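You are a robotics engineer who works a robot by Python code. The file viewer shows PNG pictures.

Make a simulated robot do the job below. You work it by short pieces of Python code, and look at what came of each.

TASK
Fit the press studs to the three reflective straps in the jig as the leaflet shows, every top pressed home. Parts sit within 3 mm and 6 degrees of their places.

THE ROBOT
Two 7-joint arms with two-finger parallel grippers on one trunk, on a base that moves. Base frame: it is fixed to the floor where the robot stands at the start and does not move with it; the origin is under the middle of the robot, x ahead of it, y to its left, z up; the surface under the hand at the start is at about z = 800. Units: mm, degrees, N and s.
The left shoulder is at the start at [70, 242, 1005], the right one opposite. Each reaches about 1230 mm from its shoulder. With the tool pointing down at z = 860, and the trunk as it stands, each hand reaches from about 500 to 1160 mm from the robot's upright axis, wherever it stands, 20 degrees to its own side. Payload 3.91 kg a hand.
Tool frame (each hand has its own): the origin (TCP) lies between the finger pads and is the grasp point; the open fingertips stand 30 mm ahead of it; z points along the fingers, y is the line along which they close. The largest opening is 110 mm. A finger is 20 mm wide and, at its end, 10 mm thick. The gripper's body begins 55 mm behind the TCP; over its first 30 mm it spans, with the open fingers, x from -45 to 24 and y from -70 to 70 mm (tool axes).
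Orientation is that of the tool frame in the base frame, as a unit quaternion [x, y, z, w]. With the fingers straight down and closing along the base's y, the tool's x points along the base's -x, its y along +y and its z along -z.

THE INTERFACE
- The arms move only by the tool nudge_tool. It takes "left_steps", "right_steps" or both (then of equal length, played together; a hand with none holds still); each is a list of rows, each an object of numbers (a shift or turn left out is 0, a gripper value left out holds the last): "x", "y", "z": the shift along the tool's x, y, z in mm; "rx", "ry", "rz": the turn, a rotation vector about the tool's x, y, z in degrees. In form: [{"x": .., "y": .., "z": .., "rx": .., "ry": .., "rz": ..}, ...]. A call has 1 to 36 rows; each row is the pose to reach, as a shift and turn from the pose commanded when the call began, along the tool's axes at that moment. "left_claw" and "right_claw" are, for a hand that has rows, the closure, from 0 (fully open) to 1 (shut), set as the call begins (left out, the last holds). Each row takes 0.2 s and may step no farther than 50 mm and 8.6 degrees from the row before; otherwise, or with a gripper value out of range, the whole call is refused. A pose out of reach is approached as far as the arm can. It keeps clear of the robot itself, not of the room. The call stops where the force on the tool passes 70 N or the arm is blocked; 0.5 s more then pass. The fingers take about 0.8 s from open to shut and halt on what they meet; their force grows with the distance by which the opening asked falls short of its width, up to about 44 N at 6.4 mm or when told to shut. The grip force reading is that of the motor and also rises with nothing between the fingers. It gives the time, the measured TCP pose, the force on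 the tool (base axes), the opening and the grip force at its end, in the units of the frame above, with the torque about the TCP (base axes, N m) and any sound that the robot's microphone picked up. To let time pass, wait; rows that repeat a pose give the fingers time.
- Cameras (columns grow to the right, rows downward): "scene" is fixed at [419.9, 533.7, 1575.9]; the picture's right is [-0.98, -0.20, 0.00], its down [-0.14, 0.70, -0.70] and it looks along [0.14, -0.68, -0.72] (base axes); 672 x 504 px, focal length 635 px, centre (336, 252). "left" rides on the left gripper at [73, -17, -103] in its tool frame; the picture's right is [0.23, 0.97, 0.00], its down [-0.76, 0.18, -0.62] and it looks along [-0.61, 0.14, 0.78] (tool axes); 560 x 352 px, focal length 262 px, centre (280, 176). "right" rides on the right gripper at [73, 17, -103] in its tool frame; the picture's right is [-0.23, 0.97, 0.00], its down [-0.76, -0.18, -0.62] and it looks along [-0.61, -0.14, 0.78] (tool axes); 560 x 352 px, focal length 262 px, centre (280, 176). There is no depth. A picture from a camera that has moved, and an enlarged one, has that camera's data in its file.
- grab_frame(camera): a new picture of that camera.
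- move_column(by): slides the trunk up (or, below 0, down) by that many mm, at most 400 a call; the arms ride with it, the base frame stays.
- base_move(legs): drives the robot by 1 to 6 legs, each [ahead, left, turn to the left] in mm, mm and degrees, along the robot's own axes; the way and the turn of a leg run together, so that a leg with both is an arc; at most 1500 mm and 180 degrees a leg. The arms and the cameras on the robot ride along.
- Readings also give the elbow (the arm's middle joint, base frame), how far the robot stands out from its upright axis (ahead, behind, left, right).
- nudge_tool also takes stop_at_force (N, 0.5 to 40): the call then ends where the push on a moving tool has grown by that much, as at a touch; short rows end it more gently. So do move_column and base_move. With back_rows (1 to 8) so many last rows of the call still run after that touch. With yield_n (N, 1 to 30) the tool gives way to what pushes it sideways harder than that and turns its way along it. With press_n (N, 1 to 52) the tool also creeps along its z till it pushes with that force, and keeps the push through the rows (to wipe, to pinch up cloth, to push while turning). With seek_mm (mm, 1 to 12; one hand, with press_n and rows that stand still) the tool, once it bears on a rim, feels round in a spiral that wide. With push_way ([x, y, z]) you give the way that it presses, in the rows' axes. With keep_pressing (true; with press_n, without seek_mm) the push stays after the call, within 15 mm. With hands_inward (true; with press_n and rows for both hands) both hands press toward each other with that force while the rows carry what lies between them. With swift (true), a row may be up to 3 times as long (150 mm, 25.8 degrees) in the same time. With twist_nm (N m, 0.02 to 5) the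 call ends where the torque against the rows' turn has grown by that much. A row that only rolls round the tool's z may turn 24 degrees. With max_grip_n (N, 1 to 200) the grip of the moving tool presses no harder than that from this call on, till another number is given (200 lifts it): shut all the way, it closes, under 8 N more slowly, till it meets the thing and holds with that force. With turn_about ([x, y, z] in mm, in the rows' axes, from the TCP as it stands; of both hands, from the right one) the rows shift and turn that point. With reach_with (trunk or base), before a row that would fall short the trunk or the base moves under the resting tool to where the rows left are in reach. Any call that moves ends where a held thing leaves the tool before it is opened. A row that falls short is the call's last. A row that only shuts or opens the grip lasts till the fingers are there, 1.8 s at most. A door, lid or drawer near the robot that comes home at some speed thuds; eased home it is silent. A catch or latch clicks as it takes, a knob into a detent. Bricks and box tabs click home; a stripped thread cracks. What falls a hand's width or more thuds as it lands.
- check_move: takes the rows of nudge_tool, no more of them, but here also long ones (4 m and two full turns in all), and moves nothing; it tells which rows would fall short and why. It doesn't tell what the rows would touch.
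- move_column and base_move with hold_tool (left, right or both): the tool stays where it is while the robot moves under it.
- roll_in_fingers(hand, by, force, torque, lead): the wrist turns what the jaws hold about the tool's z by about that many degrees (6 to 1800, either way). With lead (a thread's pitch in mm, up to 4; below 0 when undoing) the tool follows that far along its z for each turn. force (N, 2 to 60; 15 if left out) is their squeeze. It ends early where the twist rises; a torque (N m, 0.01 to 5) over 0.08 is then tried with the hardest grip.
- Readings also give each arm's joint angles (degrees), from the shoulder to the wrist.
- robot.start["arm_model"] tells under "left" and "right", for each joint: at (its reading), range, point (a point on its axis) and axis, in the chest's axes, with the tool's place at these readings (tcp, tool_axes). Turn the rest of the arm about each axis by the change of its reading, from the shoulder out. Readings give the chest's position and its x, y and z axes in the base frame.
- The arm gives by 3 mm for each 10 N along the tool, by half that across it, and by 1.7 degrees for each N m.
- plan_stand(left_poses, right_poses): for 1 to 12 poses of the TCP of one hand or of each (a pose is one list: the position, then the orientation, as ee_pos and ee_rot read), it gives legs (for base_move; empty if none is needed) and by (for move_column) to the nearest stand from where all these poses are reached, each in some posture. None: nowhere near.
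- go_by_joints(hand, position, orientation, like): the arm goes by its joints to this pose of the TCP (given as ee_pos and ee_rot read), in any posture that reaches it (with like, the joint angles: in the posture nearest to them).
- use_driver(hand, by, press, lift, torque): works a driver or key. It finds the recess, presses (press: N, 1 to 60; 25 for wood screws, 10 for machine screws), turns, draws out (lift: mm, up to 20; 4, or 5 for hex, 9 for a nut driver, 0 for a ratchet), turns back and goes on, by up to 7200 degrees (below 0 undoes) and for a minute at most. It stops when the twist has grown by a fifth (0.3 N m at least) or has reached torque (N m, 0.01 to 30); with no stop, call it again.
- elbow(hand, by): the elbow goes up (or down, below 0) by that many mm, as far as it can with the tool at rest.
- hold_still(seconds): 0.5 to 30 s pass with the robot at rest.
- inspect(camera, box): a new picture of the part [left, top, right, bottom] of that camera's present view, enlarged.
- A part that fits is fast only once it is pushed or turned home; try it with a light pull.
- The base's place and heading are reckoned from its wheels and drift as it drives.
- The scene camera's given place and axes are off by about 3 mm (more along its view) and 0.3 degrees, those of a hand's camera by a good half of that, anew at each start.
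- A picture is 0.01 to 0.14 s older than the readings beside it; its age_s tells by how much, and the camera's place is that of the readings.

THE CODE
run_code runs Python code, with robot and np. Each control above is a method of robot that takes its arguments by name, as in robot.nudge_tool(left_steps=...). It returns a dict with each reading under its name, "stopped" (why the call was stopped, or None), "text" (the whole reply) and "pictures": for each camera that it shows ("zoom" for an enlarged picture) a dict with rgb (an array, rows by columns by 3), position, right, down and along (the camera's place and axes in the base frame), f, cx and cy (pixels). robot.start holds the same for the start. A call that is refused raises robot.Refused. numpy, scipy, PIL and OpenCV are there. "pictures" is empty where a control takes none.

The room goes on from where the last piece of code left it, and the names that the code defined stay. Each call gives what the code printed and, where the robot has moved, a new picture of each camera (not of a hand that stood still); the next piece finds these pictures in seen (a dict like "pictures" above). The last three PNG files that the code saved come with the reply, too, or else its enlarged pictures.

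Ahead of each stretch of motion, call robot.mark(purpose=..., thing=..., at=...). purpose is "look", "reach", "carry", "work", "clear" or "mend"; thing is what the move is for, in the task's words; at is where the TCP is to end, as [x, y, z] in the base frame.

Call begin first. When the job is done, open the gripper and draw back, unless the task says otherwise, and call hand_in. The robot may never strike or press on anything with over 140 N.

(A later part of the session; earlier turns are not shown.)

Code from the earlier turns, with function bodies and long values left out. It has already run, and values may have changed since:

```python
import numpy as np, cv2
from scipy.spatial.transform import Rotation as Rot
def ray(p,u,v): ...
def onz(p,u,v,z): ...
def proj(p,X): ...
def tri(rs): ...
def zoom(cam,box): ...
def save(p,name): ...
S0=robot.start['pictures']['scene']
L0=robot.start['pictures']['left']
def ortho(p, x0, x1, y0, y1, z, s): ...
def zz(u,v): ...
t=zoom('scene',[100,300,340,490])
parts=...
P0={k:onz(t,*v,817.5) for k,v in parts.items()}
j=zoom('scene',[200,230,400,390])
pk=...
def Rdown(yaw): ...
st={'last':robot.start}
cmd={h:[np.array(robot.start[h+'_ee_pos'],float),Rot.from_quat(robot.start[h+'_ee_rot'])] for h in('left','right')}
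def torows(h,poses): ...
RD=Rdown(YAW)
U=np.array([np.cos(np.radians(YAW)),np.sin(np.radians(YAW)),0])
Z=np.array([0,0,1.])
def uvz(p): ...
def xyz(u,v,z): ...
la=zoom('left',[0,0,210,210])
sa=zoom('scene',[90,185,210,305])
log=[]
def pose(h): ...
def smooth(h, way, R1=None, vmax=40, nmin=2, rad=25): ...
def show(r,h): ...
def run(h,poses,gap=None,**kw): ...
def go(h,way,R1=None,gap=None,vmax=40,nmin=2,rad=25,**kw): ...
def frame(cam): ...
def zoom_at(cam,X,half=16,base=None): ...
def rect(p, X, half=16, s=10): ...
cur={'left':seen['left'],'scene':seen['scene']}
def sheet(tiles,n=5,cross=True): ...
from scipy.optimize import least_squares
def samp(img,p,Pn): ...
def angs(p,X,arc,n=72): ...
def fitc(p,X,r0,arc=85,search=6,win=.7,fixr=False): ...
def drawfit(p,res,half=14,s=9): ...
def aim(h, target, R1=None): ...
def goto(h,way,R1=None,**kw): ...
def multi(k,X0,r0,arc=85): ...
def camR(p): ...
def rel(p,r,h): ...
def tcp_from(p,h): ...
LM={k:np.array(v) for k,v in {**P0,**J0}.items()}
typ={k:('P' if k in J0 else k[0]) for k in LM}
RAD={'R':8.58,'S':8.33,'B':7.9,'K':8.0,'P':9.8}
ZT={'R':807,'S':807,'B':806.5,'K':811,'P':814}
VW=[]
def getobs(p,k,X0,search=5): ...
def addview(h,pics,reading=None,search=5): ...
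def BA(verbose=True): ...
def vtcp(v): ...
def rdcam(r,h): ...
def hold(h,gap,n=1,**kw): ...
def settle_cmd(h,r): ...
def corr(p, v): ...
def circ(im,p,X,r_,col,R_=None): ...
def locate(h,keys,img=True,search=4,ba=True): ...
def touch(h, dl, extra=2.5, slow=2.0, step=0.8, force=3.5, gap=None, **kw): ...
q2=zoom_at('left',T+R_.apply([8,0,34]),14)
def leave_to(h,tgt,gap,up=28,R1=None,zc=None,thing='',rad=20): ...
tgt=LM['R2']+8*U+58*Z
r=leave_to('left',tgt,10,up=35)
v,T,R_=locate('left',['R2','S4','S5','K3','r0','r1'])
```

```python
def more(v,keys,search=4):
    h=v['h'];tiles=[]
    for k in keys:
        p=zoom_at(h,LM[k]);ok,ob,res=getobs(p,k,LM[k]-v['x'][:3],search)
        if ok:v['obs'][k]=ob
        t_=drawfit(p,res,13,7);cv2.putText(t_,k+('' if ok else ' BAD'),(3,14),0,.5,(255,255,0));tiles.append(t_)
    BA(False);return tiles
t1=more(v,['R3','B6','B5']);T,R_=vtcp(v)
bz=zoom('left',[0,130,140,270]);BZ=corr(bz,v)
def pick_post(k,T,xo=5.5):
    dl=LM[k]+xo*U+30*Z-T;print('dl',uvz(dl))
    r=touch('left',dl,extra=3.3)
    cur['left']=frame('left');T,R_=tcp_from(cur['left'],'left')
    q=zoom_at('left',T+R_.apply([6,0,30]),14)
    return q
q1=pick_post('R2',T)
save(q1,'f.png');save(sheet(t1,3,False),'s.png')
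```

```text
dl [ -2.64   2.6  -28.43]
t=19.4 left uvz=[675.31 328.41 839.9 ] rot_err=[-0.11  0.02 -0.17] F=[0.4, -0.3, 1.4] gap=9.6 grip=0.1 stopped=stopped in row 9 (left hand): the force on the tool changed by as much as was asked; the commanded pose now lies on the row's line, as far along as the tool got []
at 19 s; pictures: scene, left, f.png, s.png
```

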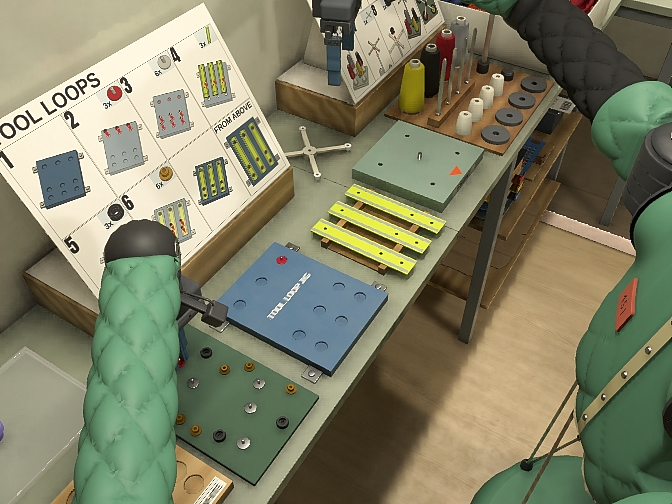

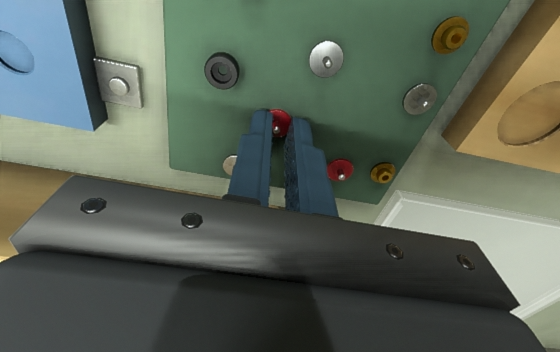

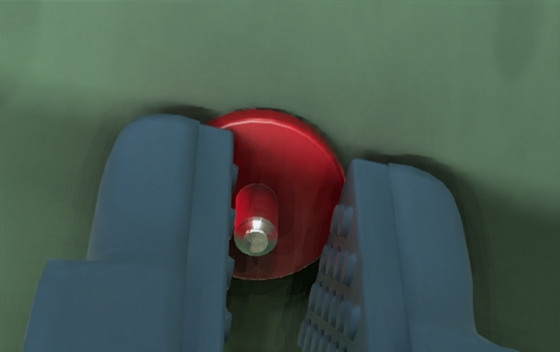

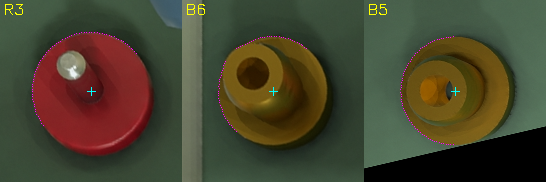

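```python
v,T,R_=locate('left',['S4','S5','B5','R3','B6','r0'],img=False);print(uvz(LM['R2']),T[2]-30-ZT['R'])
cmd['left']=[T.copy(),Rot.from_rotvec([0.1,0.15,-0.28],degrees=True)*RD]
def carry_to(h,tgt,zc,R1=None,rad=18,vmax=40):
    c0=cmd[h][0].copy();tgt=np.asarray(tgt,float)
    poses=smooth(h,[np.r_[c0[:2],zc],np.r_[tgt[:2],zc],tgt],RD if R1 is None else R1,rad=rad,vmax=vmax)
    return run(h,poses)
def held(ty,T,R_,v,x0=5.5,th=2.5):
    qc=corr(zoom_at('left',T+R_.apply([10,0,34]),14),v)
    res=fitc(qc,T+R_.apply([x0,0,30+th]),RAD[ty],arc=[(140,220)],search=0,win=.9,fixr=True)
    o=R_.inv().apply(res[0]-T);print('held',o,res[2],len(res[3]))
    im=qc['rgb'].copy();circ(im,qc,T+R_.apply([o[0],o[1],30]),RAD[ty],(0,255,0));circ(im,qc,T+R_.apply([o[0],o[1],30]),2.1,(0,255,0))
    return o,qc,im
xo=(T-LM['R2'])@U;print(xo)
r=hold('left',0)
robot.mark(purpose='carry',thing='red cap',at=[float(x) for x in LM['r1']+xo*U+30*Z])
r=carry_to('left',LM['r1']+xo*U+42*Z,882)
v,T,R_=locate('left',['r0','r2'])
o,qc,im=held('R',T,R_,v,xo);circ(im,qc,LM['r1'],RAD['P'],(255,255,0));save(im,'f.png')
```

```text
seen ['S5', 'B5', 'R3', 'B6'] TCP [674.04 327.23 840.57] rot [-0.1   0.25 -0.04] cmd-TCP [ 1.17  0.39 -0.24]
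[671.22 325.1  810.39] 0.17135693776390326
2.8193417607715734
t=20.4 left uvz=[675.69 328.55 840.  ] rot_err=[ 0.15  0.2  -0.03] F=[-0.4, -0.7, 1.6] gap=2.8 grip=14.6 stopped=None []
t=22.9 left uvz=[664.16 142.35 855.9 ] rot_err=[-0.23  0.04 -0.15] F=[1.2, 0.0, -0.5] gap=2.8 grip=22.1 stopped=None []
seen ['r0', 'r2'] TCP [663.99 141.31 856.6 ] rot [-0.16  0.18 -0.05] cmd-TCP [ 0.5  -0.12  0.18]
held [ 2.9 -0.  32.5] 0.0029654046143416934 27
at 23 s; pictures: scene, left, s.png, f.png
```

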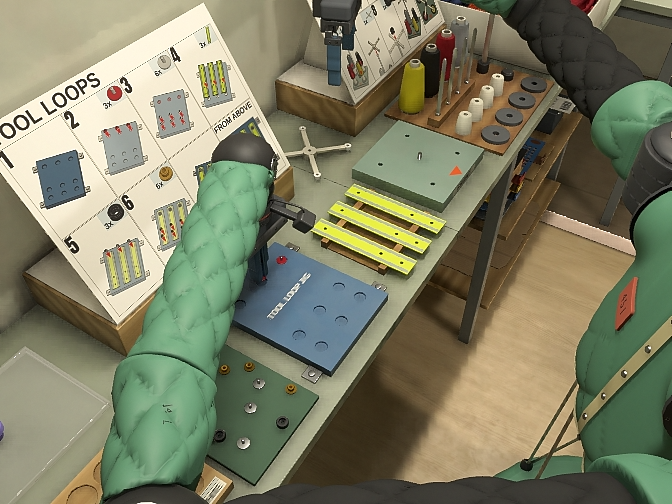

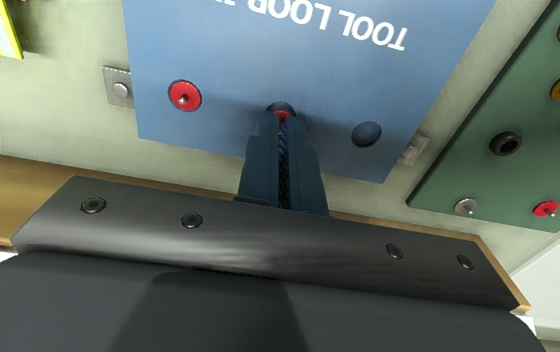

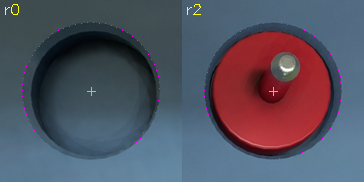

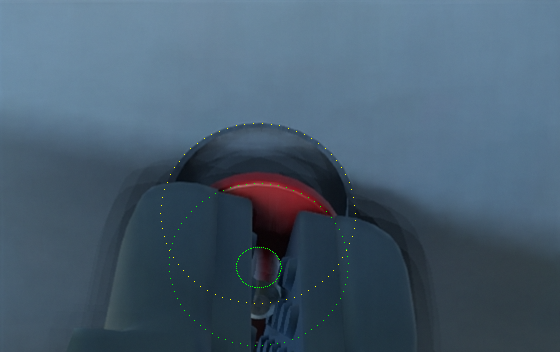

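```python
def place_post(k,T,R_,o):
    dl=LM[k]+30*Z-R_.apply([o[0],o[1],0])-T;print('dl',uvz(dl))
    r=touch('left',dl,extra=3.3)
    return r
r=place_post('r1',T,R_,o)
v,T,R_=locate('left',['r0','r2'],img=False);print('tips over jig',T[2]-30-ZT['P'],uvz(T+R_.apply([o[0],o[1],30])-LM['r1']))
save(zoom_at('left',T+R_.apply([8,0,34]),14),'f.png')
# the board from the start pictures
sb=S0['rgb'][280:370,80:170];lb=L0['rgb'][20:110,130:220]
save(np.hstack([cv2.resize(x,None,fx=6,fy=6,interpolation=cv2.INTER_CUBIC) for x in(sb,lb)]),'s.png')
```

```text
dl [  0.48  -0.08 -11.84]
t=25.1 left uvz=[667.05 141.2  845.5 ] rot_err=[-0.2   0.15 -0.15] F=[0.1, -0.4, -1.1] gap=2.8 grip=22.7 stopped=stopped in row 9 (left hand): the force on the tool changed by as much as was asked; the commanded pose now lies on the row's line, as far along as the tool got []
seen ['r0', 'r2'] TCP [664.78 140.92 845.66] rot [-0.17  0.36 -0.06] cmd-TCP [0.19 0.19 0.71]
tips over jig 0.8904260929020893 [ 0.04 -0.49  0.91]
at 25 s; pictures: scene, left, f.png, s.png
```

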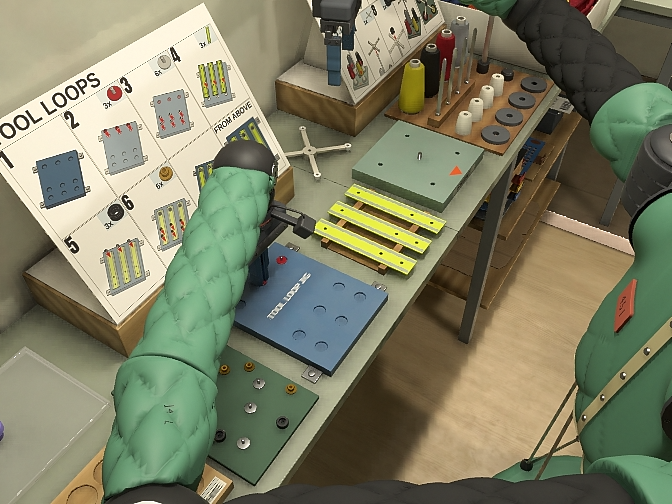

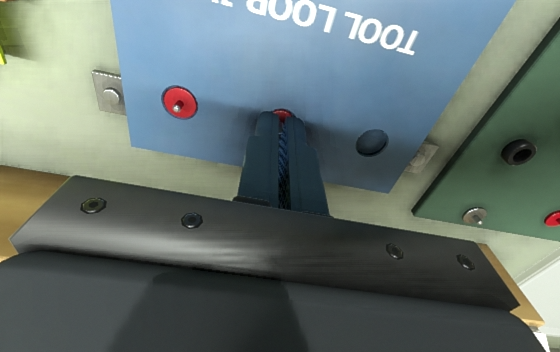

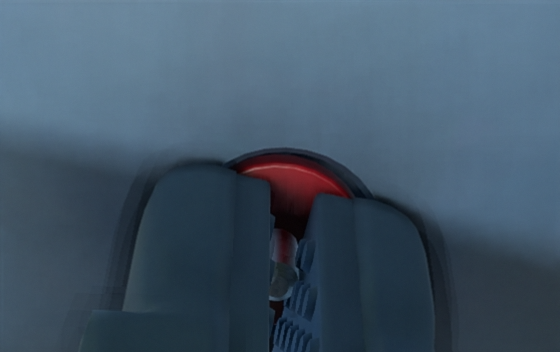

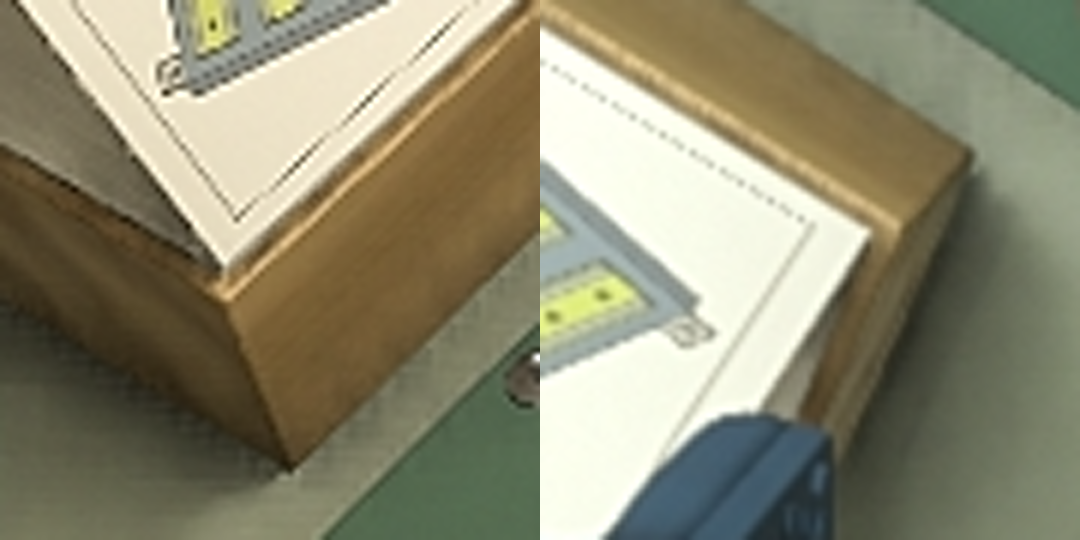

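```python
# fit the scene camera to the map
ks=[k for k in parts if k[0]!='K' and any(k in v['obs'] for v in VW)]
def sc_corr(p,x):
    return corr(p,{'x':x})
def fres(x):
    a_=sc_corr(t,x);b_=sc_corr(j,x)
    return np.r_[np.concatenate([proj(a_,LM[k])-parts[k] for k in ks]+[proj(b_,LM[k])-pk[k] for k in('r0','r1','r2')])/1.0,x[:3]/4,x[3:]/.3]
t=dict(t) if isinstance(t,dict) else None
print(type(t),type(j))
sx=least_squares(fres,np.zeros(6));SX=sx.x;print(SX,np.sqrt(np.mean(sx.fun**2)))
Sc=sc_corr(S0,SX)
for k in pk:print(k,uvz(onz(sc_corr(j,SX),*pk[k],ZT['P'])))
for nm,A,B in [('board corner',(224,268),(868-540,230)),('frame corner',(237,217),(815-540,225)),('wood top',(228,300),(900-540,228)),('wood foot',(292,470),(975-540,155))]:
    X,e_=tri([ray(Sc,80+A[0]/6,280+A[1]/6),ray(L0,130+B[0]/6,20+B[1]/6)]);print(nm,uvz(X),np.array(e_))
for A,B in [((197,153),(134,314)),((105,76),(299,241)),((258,124),(162,450)),((180,57),(324,370)),((50,148),(192,114))]:
    X,e_=tri([ray(la,*A),ray(sc_corr(sa,SX),*B)]);print(uvz(X),np.array(e_))
```

```text
<class 'dict'> <class 'dict'>
[-0.14  2.98 -0.32  0.01  0.09  0.01] 0.3732485891674059
r0 [661.73 196.89 814.77]
r1 [661.83 141.13 814.77]
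r2 [661.6   85.57 814.77]
m0 [550.9  196.27 814.77]
m1 [551.29 140.51 814.77]
m2 [551.04  84.62 814.77]
n0 [511.56 196.32 814.77]
n1 [511.98 140.55 814.77]
n2 [512.26  84.37 814.77]
board corner [747.29 349.9  872.57] [1.1 1.1]
frame corner [748.43 341.8  882.03] [0.92 0.92]
wood top [745.23 353.92 866.07] [0.33 0.33]
wood foot [745.07 354.75 799.07] [0.56 0.56]
[788.7 313.  947.3] [1.12 1.12]
[774.81 255.09 939.82] [0.83 0.83]
[767.76 332.46 911.98] [1.53 1.53]
[757.67 273.68 901.59] [0.19 0.19]
[797.5  263.4  993.42] [1.37 1.37]
at 25 s; pictures: none, as the robot has not moved
```

```python
for k in('m0','m1','m2','n0','n1','n2'):LM[k]=onz(sc_corr(j,SX),*pk[k],ZT['P'])
gone={'R1','R2'};SKIP={'K1','K2','K3'}
def visible(h,p,keys):
    out=[]
    for k in keys:
        a=np.linspace(0,2*np.pi,12);uv=proj(p,LM[k]+np.stack([np.cos(a),np.sin(a),0*a],-1)*(RAD[typ[k]]+1))
        if (LM[k]-p['position'])@p['along']<30:continue
        x,y=(uv[:,0],uv[:,1]) if h=='left' else (560-uv[:,0],uv[:,1])
        if x.min()<2 or x.max()>558 or y.min()<2:continue
        if (y>172+(x-75)*.16).any():continue
        g=st['last'][h+'_finger_gap']*.95
        if ((abs(x-282)<g+22+(y-110)*.3)&(y>104+(x-282)*.18)).any():continue
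        out.append(k)
    return out
def loc(h,img=False,nmax=7,extra=()):
    cur[h]=frame(h);ks=visible(h,cur[h],[k for k in LM if k not in gone and k not in SKIP])
    ks=sorted(ks,key=lambda k:sum(k in v['obs'] for v in VW))[:nmax]
    return locate(h,ks,img=img)
def fetch_post(k,pk_,thing,xo=4.5,first=True):
    robot.mark(purpose='reach',thing=thing,at=[float(x) for x in LM[k]+xo*U+30*Z])
    known=any(k in v['obs'] for v in VW)
    leave_to('left',LM[k]+xo*U+(44 if known else 58)*Z,12,zc=882 if known else 890,rad=16)
    v,T,R_=loc('left')
    q1=pick_post(k,T,xo)
    gone.add(k)
    v,T,R_=loc('left');o=R_.inv().apply(LM[k]-T);print('part in tool',o)
    if abs(o[1])>3 or abs(o[2]-30)>1.2 or abs(o[0])>7.5:
        save(q1,'f.png');raise Exception('check the pick')
    hold('left',0)
    assert 2<st['last']['left_finger_gap']<4.5
    robot.mark(purpose='carry',thing=thing,at=[float(x) for x in LM[pk_]+o[0]*U+30*Z])
    carry_to('left',LM[pk_]+o[0]*U+42*Z,882,rad=16)
    v,T,R_=loc('left')
    if o[0]>2:
        o2,qc,im=held(k[0],T,R_,v,o[0],2.5 if k[0]=='R' else 2.0)
    else:
        o2=np.array([o[0],0,0]);qc=corr(zoom_at('left',T+R_.apply([6,0,34]),14),v);im=qc['rgb'].copy()
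        circ(im,qc,T+R_.apply([o[0],0,30]),2.1,(0,255,0));circ(im,qc,T+R_.apply([o[0],0,23]),2.1,(0,255,0));circ(im,qc,T+R_.apply([o[0],0,30]),RAD[k[0]],(0,255,0))
    circ(im,qc,LM[pk_],RAD['P'],(255,255,0));save(np.hstack([q1['rgb'],im]),'f.png')
    return T,R_,o2
T,R_,o=fetch_post('R3','r0','red cap',xo=3.5)
```

```text
t=28.5 left uvz=[699.56 369.75 853.5 ] rot_err=[-0.09  0.13 -0.15] F=[0.3, 0.1, 0.3] gap=11.9 grip=0.2 stopped=None []
seen ['S6'] TCP [698.79 369.85 851.96] rot [ 0.03  0.38 -0.02] cmd-TCP [-1.43  2.28  2.44]
dl [ -1.7    2.23 -11.19]
t=31.2 left uvz=[696.63 372.7  840.6 ] rot_err=[-0.09  0.13 -0.15] F=[1.2, 0.5, 1.6] gap=12.0 grip=0.1 stopped=stopped in row 9 (left hand): the force on the tool changed by as much as was asked; the commanded pose now lies on the row's line, as far along as the tool got []
seen ['S4', 'S6'] TCP [695.65 372.67 840.31] rot [0.18 0.33 0.01] cmd-TCP [0.01 1.7  1.19]
part in tool [ 1.97 -0.66 29.55]
t=31.9 left uvz=[696.85 372.68 840.7 ] rot_err=[ 0.11 -0.02 -0.15] F=[0.3, 0.1, 0.6] gap=2.3 grip=40.1 stopped=None []
t=34.4 left uvz=[664.19 195.17 857.5 ] rot_err=[-0.13 -0.09 -0.03] F=[0.1, 0.1, 0.3] gap=2.7 grip=22.6 stopped=None []
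seen ['S5', 'S6', 'B6', 'r2', 'B3'] TCP [663.03 195.11 856.4 ] rot [0.01 0.17 0.08] cmd-TCP [0.15 2.22 0.38]
at 34 s; pictures: scene, left, f.png
```

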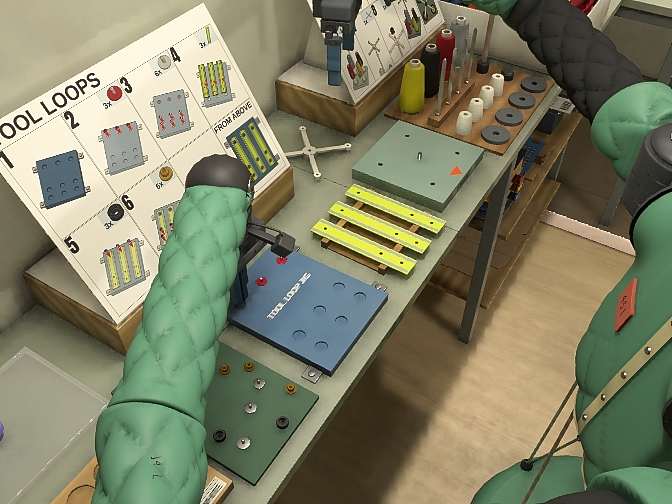

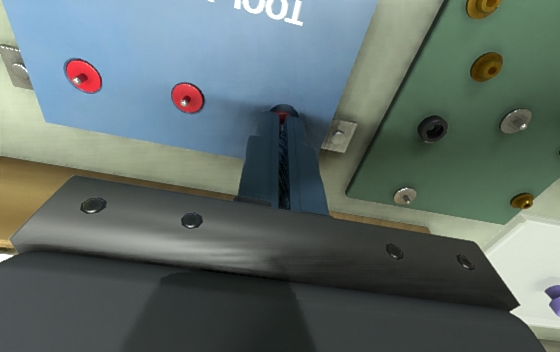

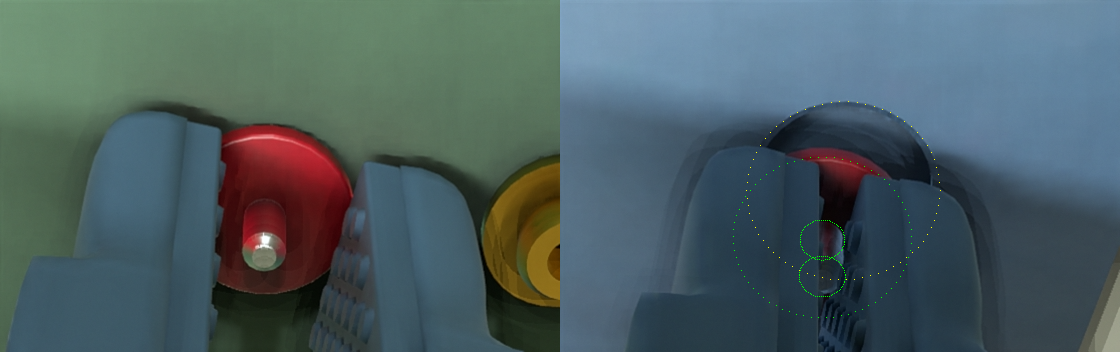

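```python
def put_post(k,T,R_,o):
    r=place_post(k,T,R_,o)
    v,T,R_=loc('left');e_=uvz(T+R_.apply([o[0],o[1],30])-LM[k]);print('disc top from pocket top',e_)
    save(zoom_at('left',T+R_.apply([8,0,34]),14),'g.png')
    return T,R_,e_
T,R_,e_=put_post('r0',T,R_,o)
for k in LM:print(k,uvz(LM[k]),sum(k in v['obs'] for v in VW))
print(ZT,RAD)
```

```text
dl [  0.34   2.23 -11.56]
t=35.7 left uvz=[663.61 198.69 847.7 ] rot_err=[-0.11  0.02 -0.03] F=[0.3, 0.7, -0.2] gap=2.7 grip=23.9 stopped=stopped in row 4 (left hand): the force on the tool changed by as much as was asked; the commanded pose now lies on the row's line, as far along as the tool got []
seen ['S5', 'S6', 'B6', 'r2', 'B3', 'r1'] TCP [661.94 198.56 847.62] rot [-0.04  0.22  0.06] cmd-TCP [ 1.57  1.01 -0.65]
disc top from pocket top [-1.63  1.24  2.84]
R1 [583.08 354.38 810.78] 2
R2 [670.88 324.97 810.78] 1
R3 [693.46 371.88 810.78] 2
S1 [515.82 376.41 810.45] 1
S2 [539.65 330.05 810.45] 3
S3 [553.09 293.19 810.45] 3
S4 [639.47 396.23 810.45] 2
S5 [631.85 341.13 810.45] 4
S6 [705.64 306.28 810.45] 4
K1 [489.82 325.27 817.17] 0
K2 [547.53 384.36 817.26] 2
K3 [645.2  293.74 817.26] 1
B1 [510.17 276.97 810.02] 0
B2 [581.49 277.95 810.12] 3
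B3 [607.92 300.8  810.12] 5
B4 [580.07 395.14 810.12] 3
B5 [608.95 393.52 810.12] 2
B6 [689.43 400.16 810.12] 4
r0 [661.5  197.25 814.79] 8
r1 [661.66 141.21 814.79] 5
r2 [661.78  85.18 814.79] 4
m0 [550.9  196.27 814.77] 0
m1 [551.29 140.51 814.77] 0
m2 [551.04  84.62 814.77] 0
n0 [511.56 196.32 814.77] 0
n1 [511.98 140.55 814.77] 0
n2 [512.26  84.37 814.77] 0
{'R': np.float64(810.7819083964743), 'S': np.float64(810.4513757137015), 'B': np.float64(810.1159826797624), 'K': np.float64(817.2609442460835), 'P': np.float64(814.7923656856974)} {'R': np.float64(8.410908985741788), 'S': np.float64(8.248996502108445), 'B': np.float64(7.766049673494434), 'K': np.float64(7.800599865783244), 'P': np.float64(9.72728624153119)}
at 36 s; pictures: scene, left, g.png
```

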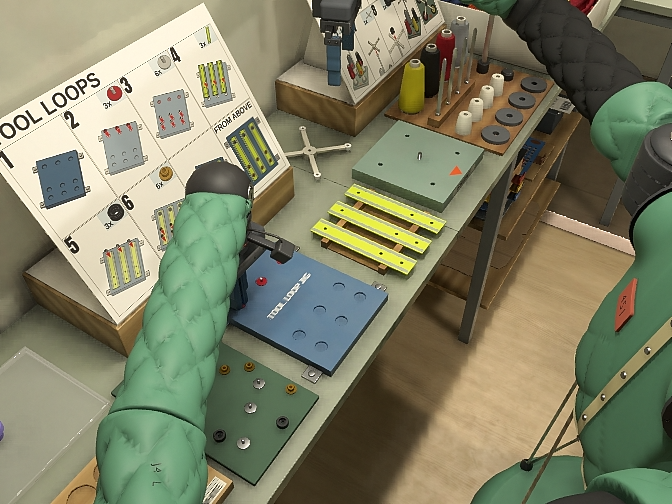

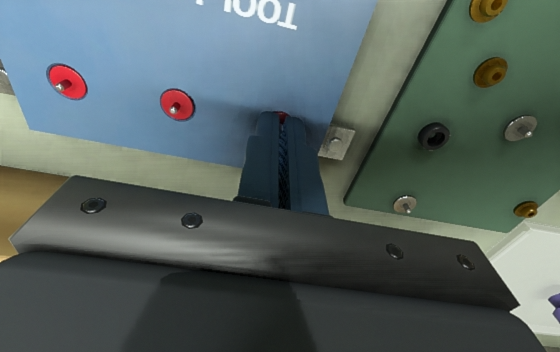

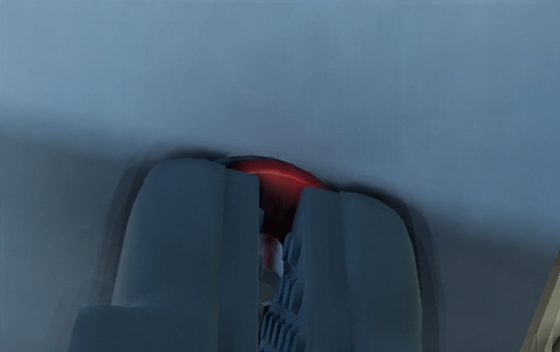

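```python
robot.mark(purpose='mend',thing='red cap',at=[float(x) for x in LM['r0']+o[0]*U+30*Z])
c0,Rc=cmd['left'][0].copy(),cmd['left'][1]
dl=xyz(-e_[0],-e_[1],0)
r=run('left',[(c0+dl*.5+.4*Z,Rc),(c0+dl+.4*Z,Rc)])
v,T,R_=loc('left');e_=uvz(T+R_.apply([o[0],o[1],30])-LM['r0']);print(e_)
```

```text
t=36.4 left uvz=[665.56 198.9  849.9 ] rot_err=[-0.11  0.02 -0.03] F=[0.7, 0.2, -0.3] gap=2.7 grip=23.3 stopped=None []
seen ['S5', 'S6', 'B6', 'r2', 'B3'] TCP [663.27 197.69 848.75] rot [-0.04  0.22  0.07] cmd-TCP [ 1.88  0.64 -1.38]
[-0.31  0.34  3.98]
at 36 s; pictures: scene, 174_zoom.png, 175_zoom.png, 176_zoom.png
```

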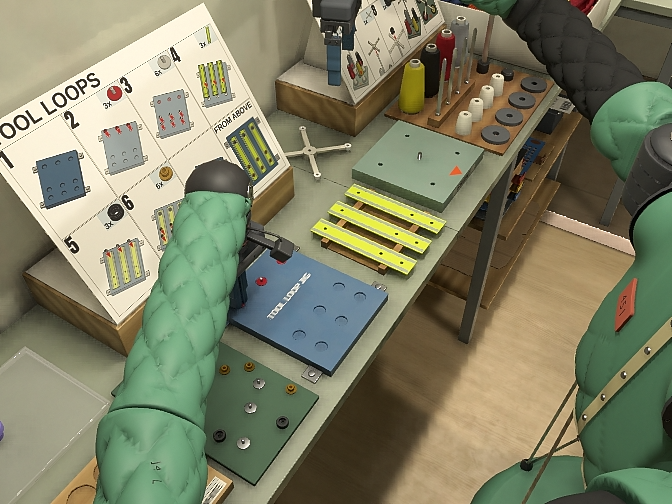

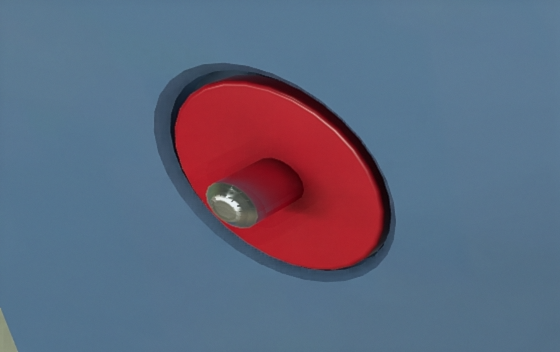

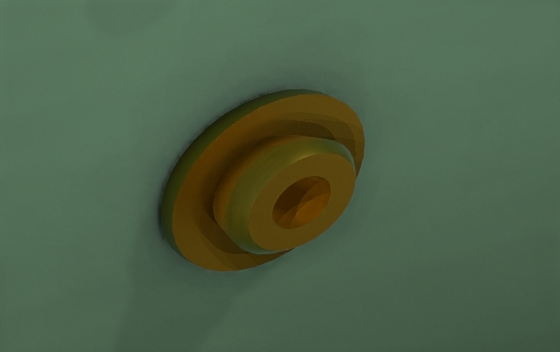

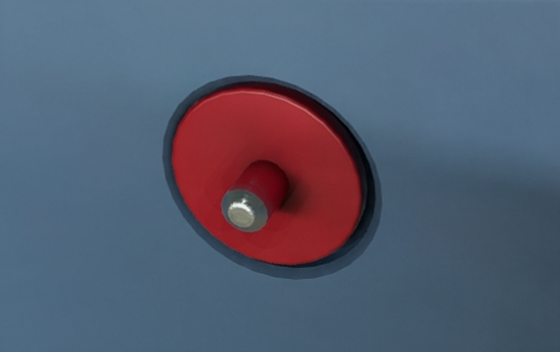

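```python
r=touch('left',xyz(.2,-.2,-3.3),extra=3.3,slow=2.6)
v,T,R_=loc('left');e_=uvz(T+R_.apply([o[0],o[1],30])-LM['r0']);print(e_)
save(zoom_at('left',T+R_.apply([8,0,34]),14),'g.png')
for v in VW:print(v['x'],uvz(v['rd']-v['p0']-v['x'][:3]))
```

```text
t=37.5 left uvz=[665.99 196.07 848.1 ] rot_err=[-0.11  0.02 -0.03] F=[-1.0, 0.9, 1.0] gap=2.7 grip=23.0 stopped=stopped in row 3 (left hand): the force on the tool changed by as much as was asked; the commanded pose now lies on the row's line, as far along as the tool got []
seen ['S5', 'S6', 'B6', 'r2', 'B3'] TCP [664.59 197.38 847.47] rot [-0.01  0.26  0.07] cmd-TCP [ 0.76  0.75 -1.89]
[0.96 0.13 2.71]
[ 1.76 -1.08  0.02  0.05  0.08  0.11] [-0.32 -0.15 -0.11]
[-0.04  0.6   1.02  0.1   0.26  0.04] [ 0.06 -0.79 -0.78]
[ 2.54 -0.04 -0.3   0.16  0.19  0.1 ] [ 0.5   0.07 -0.76]
[ 1.04 -0.25 -0.59  0.02  0.22  0.11] [0.29 0.31 0.27]
[ 0.38  0.38 -0.12  0.11  0.19  0.15] [ 0.12 -0.21 -0.21]
[ 1.44 -0.05 -0.18  0.03  0.21  0.1 ] [0.3  1.11 0.52]
[ 0.7  -0.23  0.77  0.09  0.21  0.15] [ 0.73  0.69 -0.87]
[ 1.15  0.77 -1.54  0.    0.22  0.15] [ 0.93  1.41 -1.06]
[ 1.22  0.54 -0.52  0.01  0.15  0.12] [-0.46  1.32 -1.07]
[ 1.37 -0.44 -1.84 -0.02  0.28  0.12] [ 1.49  0.29 -0.2 ]
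[ 0.16 -0.29 -0.79  0.07  0.25  0.09] [0.34 0.44 0.74]
[0.41 1.01 0.45 0.14 0.24 0.08] [ 0.56  0.84 -0.4 ]
[ 0.56  0.83 -0.1   0.11  0.21  0.07] [0.45 0.06 0.66]
[1.03 0.19 0.08 0.06 0.17 0.17] [ 1.12  0.33 -0.18]
[0.69 0.66 0.52 0.08 0.27 0.15] [1.81 1.47 0.89]
[ 0.18  0.89 -0.3   0.08  0.24  0.08] [ 0.89 -1.16  0.31]
at 37 s; pictures: scene, g.png
```

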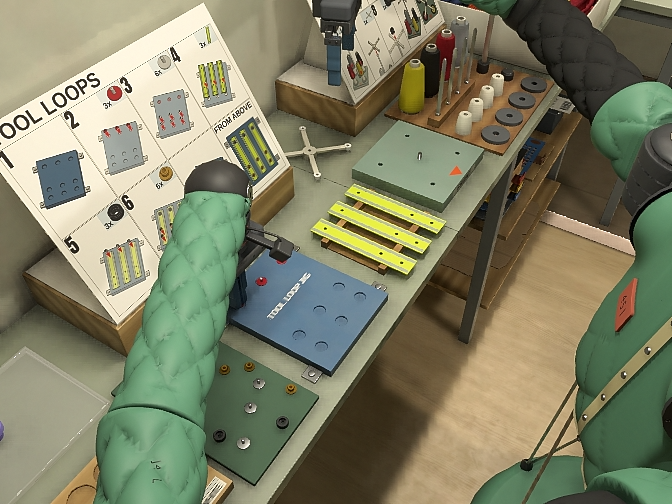

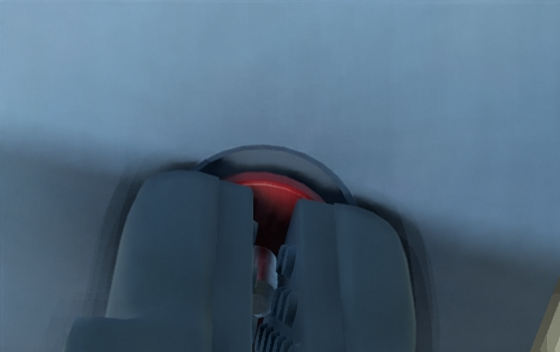

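```python
v=VW[-1];o2,qc,im=held('R',T,R_,v,1.7);circ(im,qc,LM['r0'],RAD['P'],(255,255,0));save(cv2.resize(im,None,fx=2,fy=2),'f.png')
e_=uvz(T+R_.apply([o2[0],o2[1],30])-LM['r0']);print(e_)
c0,Rc=cmd['left'][0].copy(),cmd['left'][1]
dl=xyz(-e_[0]*.9,-e_[1]*.5,0)
r=run('left',[(c0+dl*.7,Rc),(c0+dl-.6*Z,Rc),(c0+dl-1.5*Z,Rc),(c0+dl-2.4*Z,Rc)])
v,T,R_=loc('left');e_=uvz(T+R_.apply([o2[0],o2[1],30])-LM['r0']);print(e_)
save(zoom_at('left',T+R_.apply([8,0,34]),14),'g.png')
```

```text
held [ 1.74  0.1  32.5 ] 0.028020556669741126 26
[1.2  0.23 2.71]
t=38.5 left uvz=[665.11 196.7  846.3 ] rot_err=[-0.11  0.02 -0.03] F=[0.6, 0.4, 3.0] gap=2.7 grip=23.4 stopped=None []
seen ['S5', 'S6', 'B6', 'r2', 'B3'] TCP [663.72 197.49 845.53] rot [-0.01  0.2   0.07] cmd-TCP [ 0.55  0.52 -2.36]
[0.35 0.38 0.76]
at 39 s; pictures: scene, f.png, g.png
```

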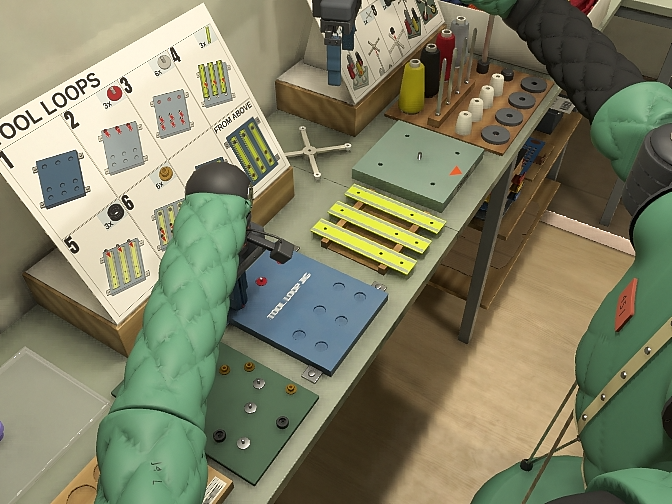

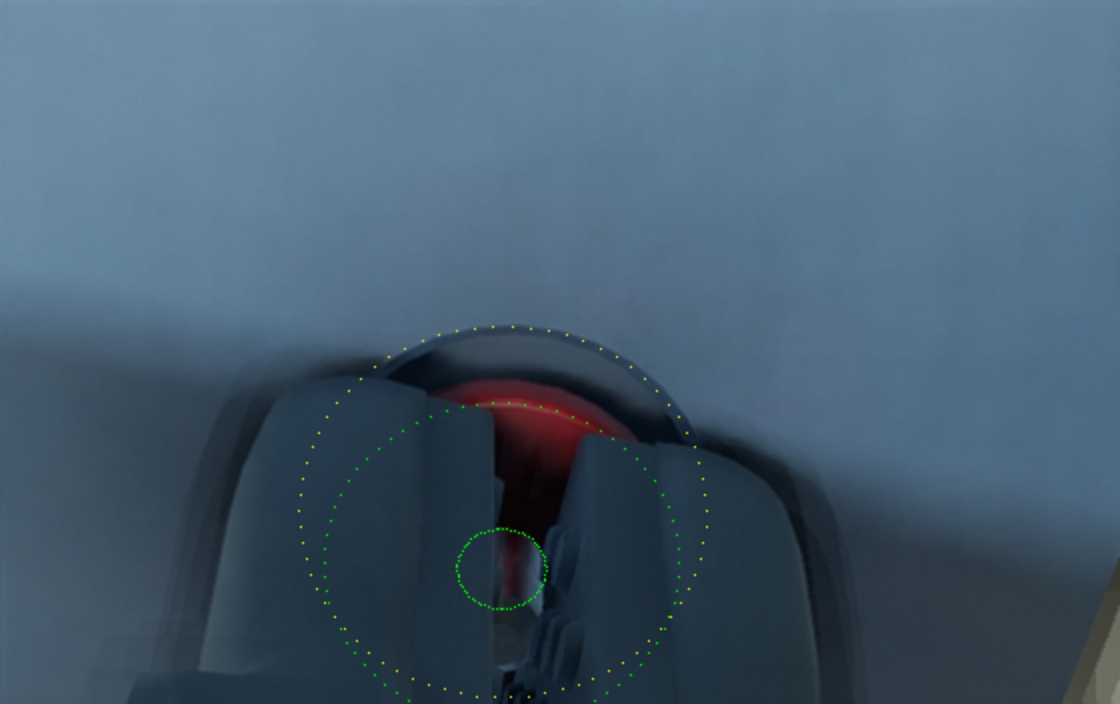

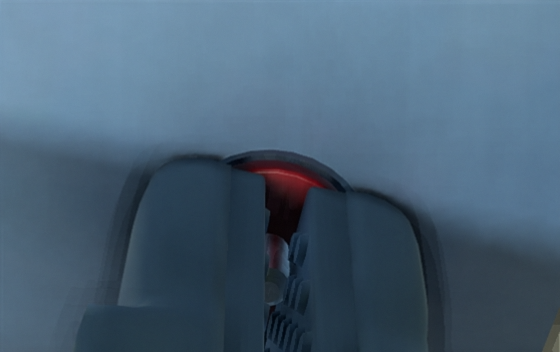

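```python
cmd['left'][0][2]+=1.0
def ease(h,dl,gap=None,n=None,**kw):
    # short plain move: sideways first, then down
    c0,Rc=cmd[h][0].copy(),cmd[h][1];dl=np.asarray(dl,float)
    n=n or int(np.clip(np.ceil(abs(dl[2])/4)+2,3,6));s=np.arange(1,n+1)/n
    sz=(1-np.cos(np.pi*s))/2;sx=np.minimum(1,s*2.2)
    return run(h,[(c0+dl*[a,a,b],Rc) for a,b in zip(sx,sz)],gap,**kw)
def fetch_post(k,pk_,thing,xo=4.5):
    robot.mark(purpose='reach',thing=thing,at=[float(x) for x in LM[k]+xo*U+30*Z])
    leave_to('left',LM[k]+xo*U+44*Z,12,zc=880,rad=16)
    v,T,R_=loc('left')
    dl=LM[k]+xo*U+29.6*Z-T;dl[:2]*=.8;print('dl',uvz(dl))
    ease('left',dl)
    gone.add(k)
    v,T,R_=loc('left');o=R_.inv().apply(LM[k]-T);print('part in tool',o)
    q1=zoom_at('left',T+R_.apply([4,0,30]),14)
    if abs(o[1])>3 or abs(o[2]-30)>1.3 or abs(o[0])>7.5:
        save(q1,'f.png');raise Exception('check the pick')
    hold('left',0)
    assert 2<st['last']['left_finger_gap']<4.5
    robot.mark(purpose='carry',thing=thing,at=[float(x) for x in LM[pk_]+o[0]*U+30*Z])
    carry_to('left',LM[pk_]+o[0]*U+38*Z,878,rad=16)
    v,T,R_=loc('left')
    if o[0]>2.5:
        o2,qc,im=held(k[0],T,R_,v,o[0],2.2+30-o[2]);o2[2]=o[2]
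    else:
        o2=np.array([o[0],0,o[2]]);qc=corr(zoom_at('left',T+R_.apply([4,0,34]),14),v);im=qc['rgb'].copy()
        circ(im,qc,T+R_.apply([o[0],0,30]),2.1,(0,255,0));circ(im,qc,T+R_.apply([o[0],0,23]),2.1,(0,255,0));circ(im,qc,T+R_.apply([o[0],0,30]),RAD[k[0]],(0,255,0))
    circ(im,qc,LM[pk_],RAD['P'],(255,255,0));save(np.hstack([q1['rgb'],im]),'f.png')
    print('error',uvz(T+R_.apply([o2[0],o2[1],30])-LM[pk_]))
    return T,R_,o2
T,R_,o=fetch_post('S6','m2','silver post',xo=-3)
```

```text
t=40.7 left uvz=[702.81 304.59 857.9 ] rot_err=[-0.09  0.13 -0.03] F=[-0.2, 0.8, 0.5] gap=12.0 grip=0.0 stopped=None []
seen ['S4', 'B6'] TCP [701.54 304.47 856.26] rot [0.05 0.21 0.02] cmd-TCP [ 1.08  1.65 -1.81]
dl [  0.95   1.32 -16.15]
t=42.1 left uvz=[705.57 307.45 841.1 ] rot_err=[-0.11  0.02 -0.03] F=[1.0, 0.4, 1.2] gap=12.0 grip=0.1 stopped=None []
seen ['S4', 'B6'] TCP [703.87 306.62 840.52] rot [-0.08  0.19  0.1 ] cmd-TCP [-0.31  0.83 -2.22]
part in tool [-1.97 -0.4  30.  ]
t=43.1 left uvz=[705.27 307.12 841.2 ] rot_err=[-0.11  0.02 -0.03] F=[-1.4, -3.0, 4.1] gap=2.3 grip=44.0 stopped=None []
t=46.3 left uvz=[551.27  82.38 855.7 ] rot_err=[-0.09  0.13 -0.03] F=[0.0, -1.4, -1.0] gap=2.4 grip=23.9 stopped=None []
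seen ['m0', 'm1', 'n0', 'n1', 'n2', 'B2', 'B3'] TCP [550.1   82.93 855.01] rot [0.1  0.03 0.1 ] cmd-TCP [-1.03  1.69 -2.24]
error [ 0.99 -1.64 10.24]
at 46 s; pictures: scene, left, f.png
```

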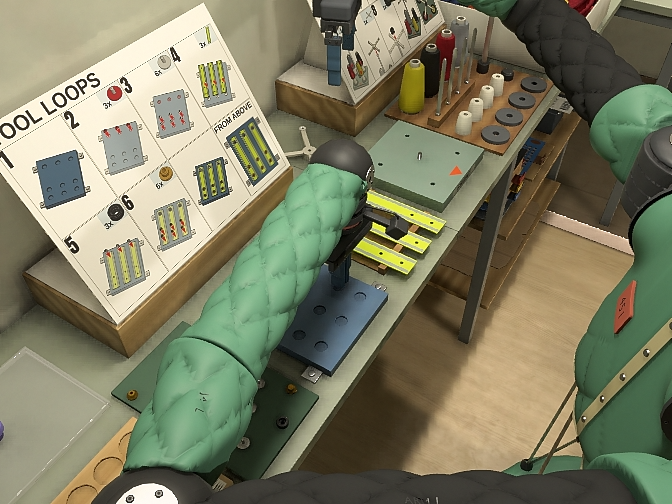

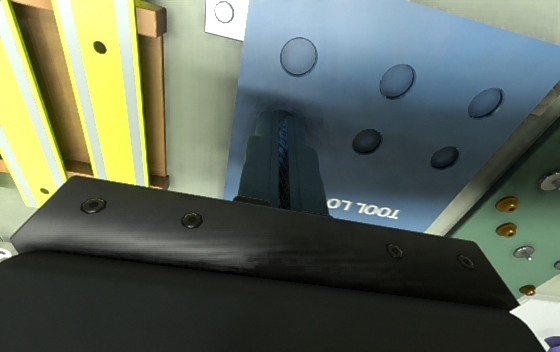

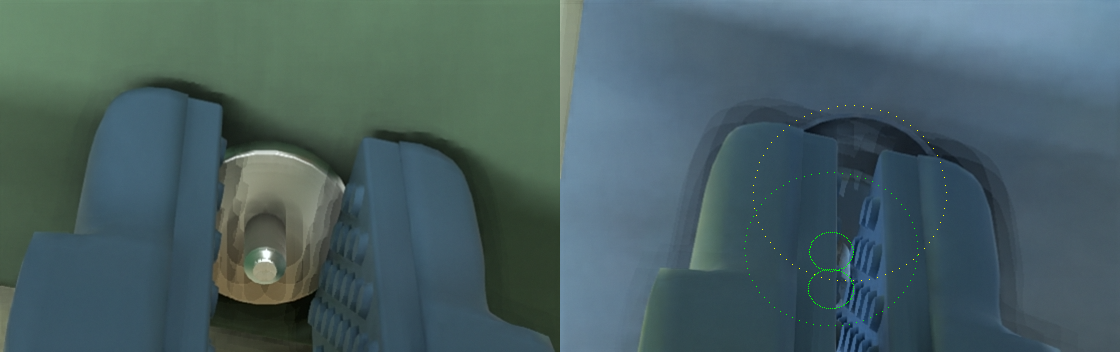

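```python
v=VW[-1];tiles=[]
for k in('m0','m1','n0','n1','n2'):
    p=corr(zoom_at('left',LM[k]),v);res=fitc(p,LM[k],RAD['P'],arc=180,search=2,win=.5);print(k,uvz(LM[k]),uvz(res[0]),res[1:3]);tiles.append(drawfit(p,res,13,7))
print(uvz(LM['n2']+LM['m1']-LM['n1']),uvz(2*LM['m1']-LM['m0']),uvz(LM['m2']),[uvz(LM[k]) for k in('r0','r1','r2')],ZT['P'],RAD['P'],v['x'])
save(sheet(tiles,5,False),'s.png')
qc=corr(zoom_at('left',T+R_.apply([4,0,34]),14),v)
im=np.clip(qc['rgb'].astype(float)*2,0,255).astype(np.uint8);circ(im,qc,2*LM['m1']-LM['m0'],RAD['P'],(255,255,0));circ(im,qc,T+R_.apply([o[0],0,30]),RAD['S'],(0,255,0))
save(cv2.resize(im,None,fx=2,fy=2),'f.png')
```

```text
m0 [551.13 197.42 815.17] [551.13 197.42 815.17] (np.float64(9.752833970784481), np.float64(0.047529090403955365))
m1 [551.49 141.28 815.17] [551.54 141.22 815.17] (np.float64(9.624636589430882), np.float64(0.041976878648579685))
n0 [512.02 197.27 815.17] [512.03 197.3  815.17] (np.float64(9.779652375170356), np.float64(0.01999978948073533))
n1 [512.27 141.04 815.17] [512.27 141.04 815.17] (np.float64(9.787838294260613), np.float64(0.011340070544176406))
n2 [512.52  84.86 815.17] [512.52  84.87 815.17] (np.float64(9.780308244952916), np.float64(0.011428901201728792))
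[551.75  85.09 815.17] [551.85  85.13 815.17] [551.04  84.62 814.77] [array([661.86, 197.14, 815.17]), array([662.02, 141.12, 815.17]), array([662.17,  85.12, 815.17])] 815.1650250685515 9.727907666223272 [ 0.89 -0.42 -1.04  0.06 -0.02  0.2 ]
at 46 s; pictures: s.png, f.png
```

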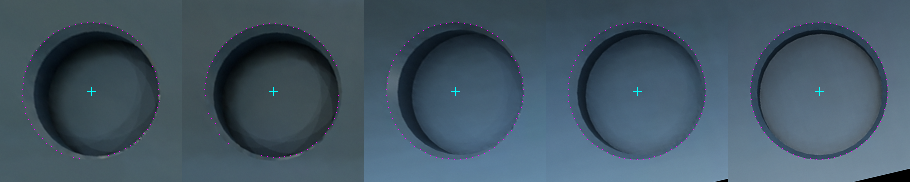

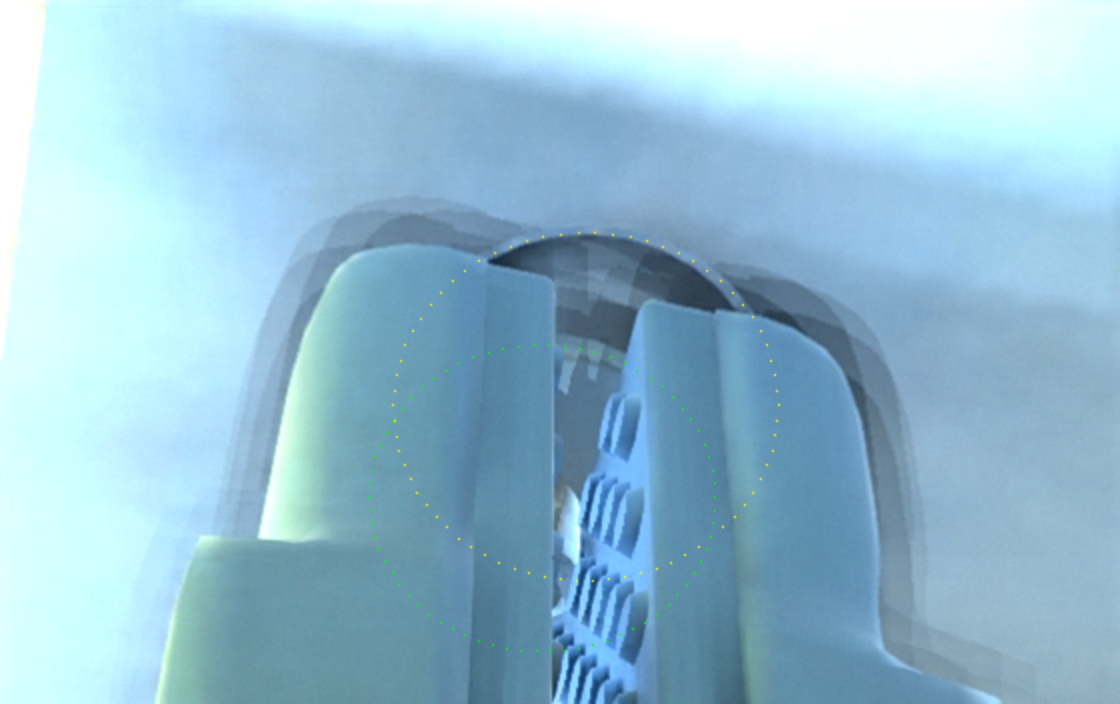

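```python
LM['m2']=(LM['n2']+LM['m1']-LM['n1']+2*LM['m1']-LM['m0'])/2
def seat_post(k,T,R_,o,zs=.2):
    err=lambda:T+R_.apply([o[0],o[1],30])-LM[k]
    e=err()
    if np.linalg.norm(e[:2])>.6:
        ease('left',-e*[.8,.8,1]+3.8*Z)
        v,T,R_=loc('left');e=err();print('error',uvz(e))
    g=.7 if np.linalg.norm(e[:2])<.8 else .9
    ease('left',-e*[g,g,1]+zs*Z,n=4)
    v,T,R_=loc('left');e=err();print('seated?',uvz(e))
    save(zoom_at('left',T+R_.apply([6,0,34]),14),'g.png')
    return T,R_,uvz(e)
T,R_,e_=seat_post('m2',T,R_,o)
```

```text
t=47.4 left uvz=[550.29  85.54 848.6 ] rot_err=[-0.09  0.13 -0.03] F=[0.3, -0.6, 0.0] gap=2.4 grip=23.2 stopped=None []
seen ['m0', 'm1', 'n0', 'n1', 'n2', 'B2'] TCP [549.68  86.32 848.33] rot [0.09 0.01 0.09] cmd-TCP [-0.8   0.01 -1.6 ]
error [-0.17  1.26  3.16]
t=48.5 left uvz=[550.38  84.18 846.4 ] rot_err=[ 0.    0.   -0.03] F=[0.6, -0.8, 0.8] gap=2.4 grip=22.7 stopped=None []
seen ['m0', 'm1', 'n0', 'n1', 'n2'] TCP [549.44  84.97 846.01] rot [ 0.06 -0.01  0.09] cmd-TCP [-0.4   0.23 -2.25]
seated? [-0.4  -0.11  0.85]
at 48 s; pictures: scene, left, g.png
```

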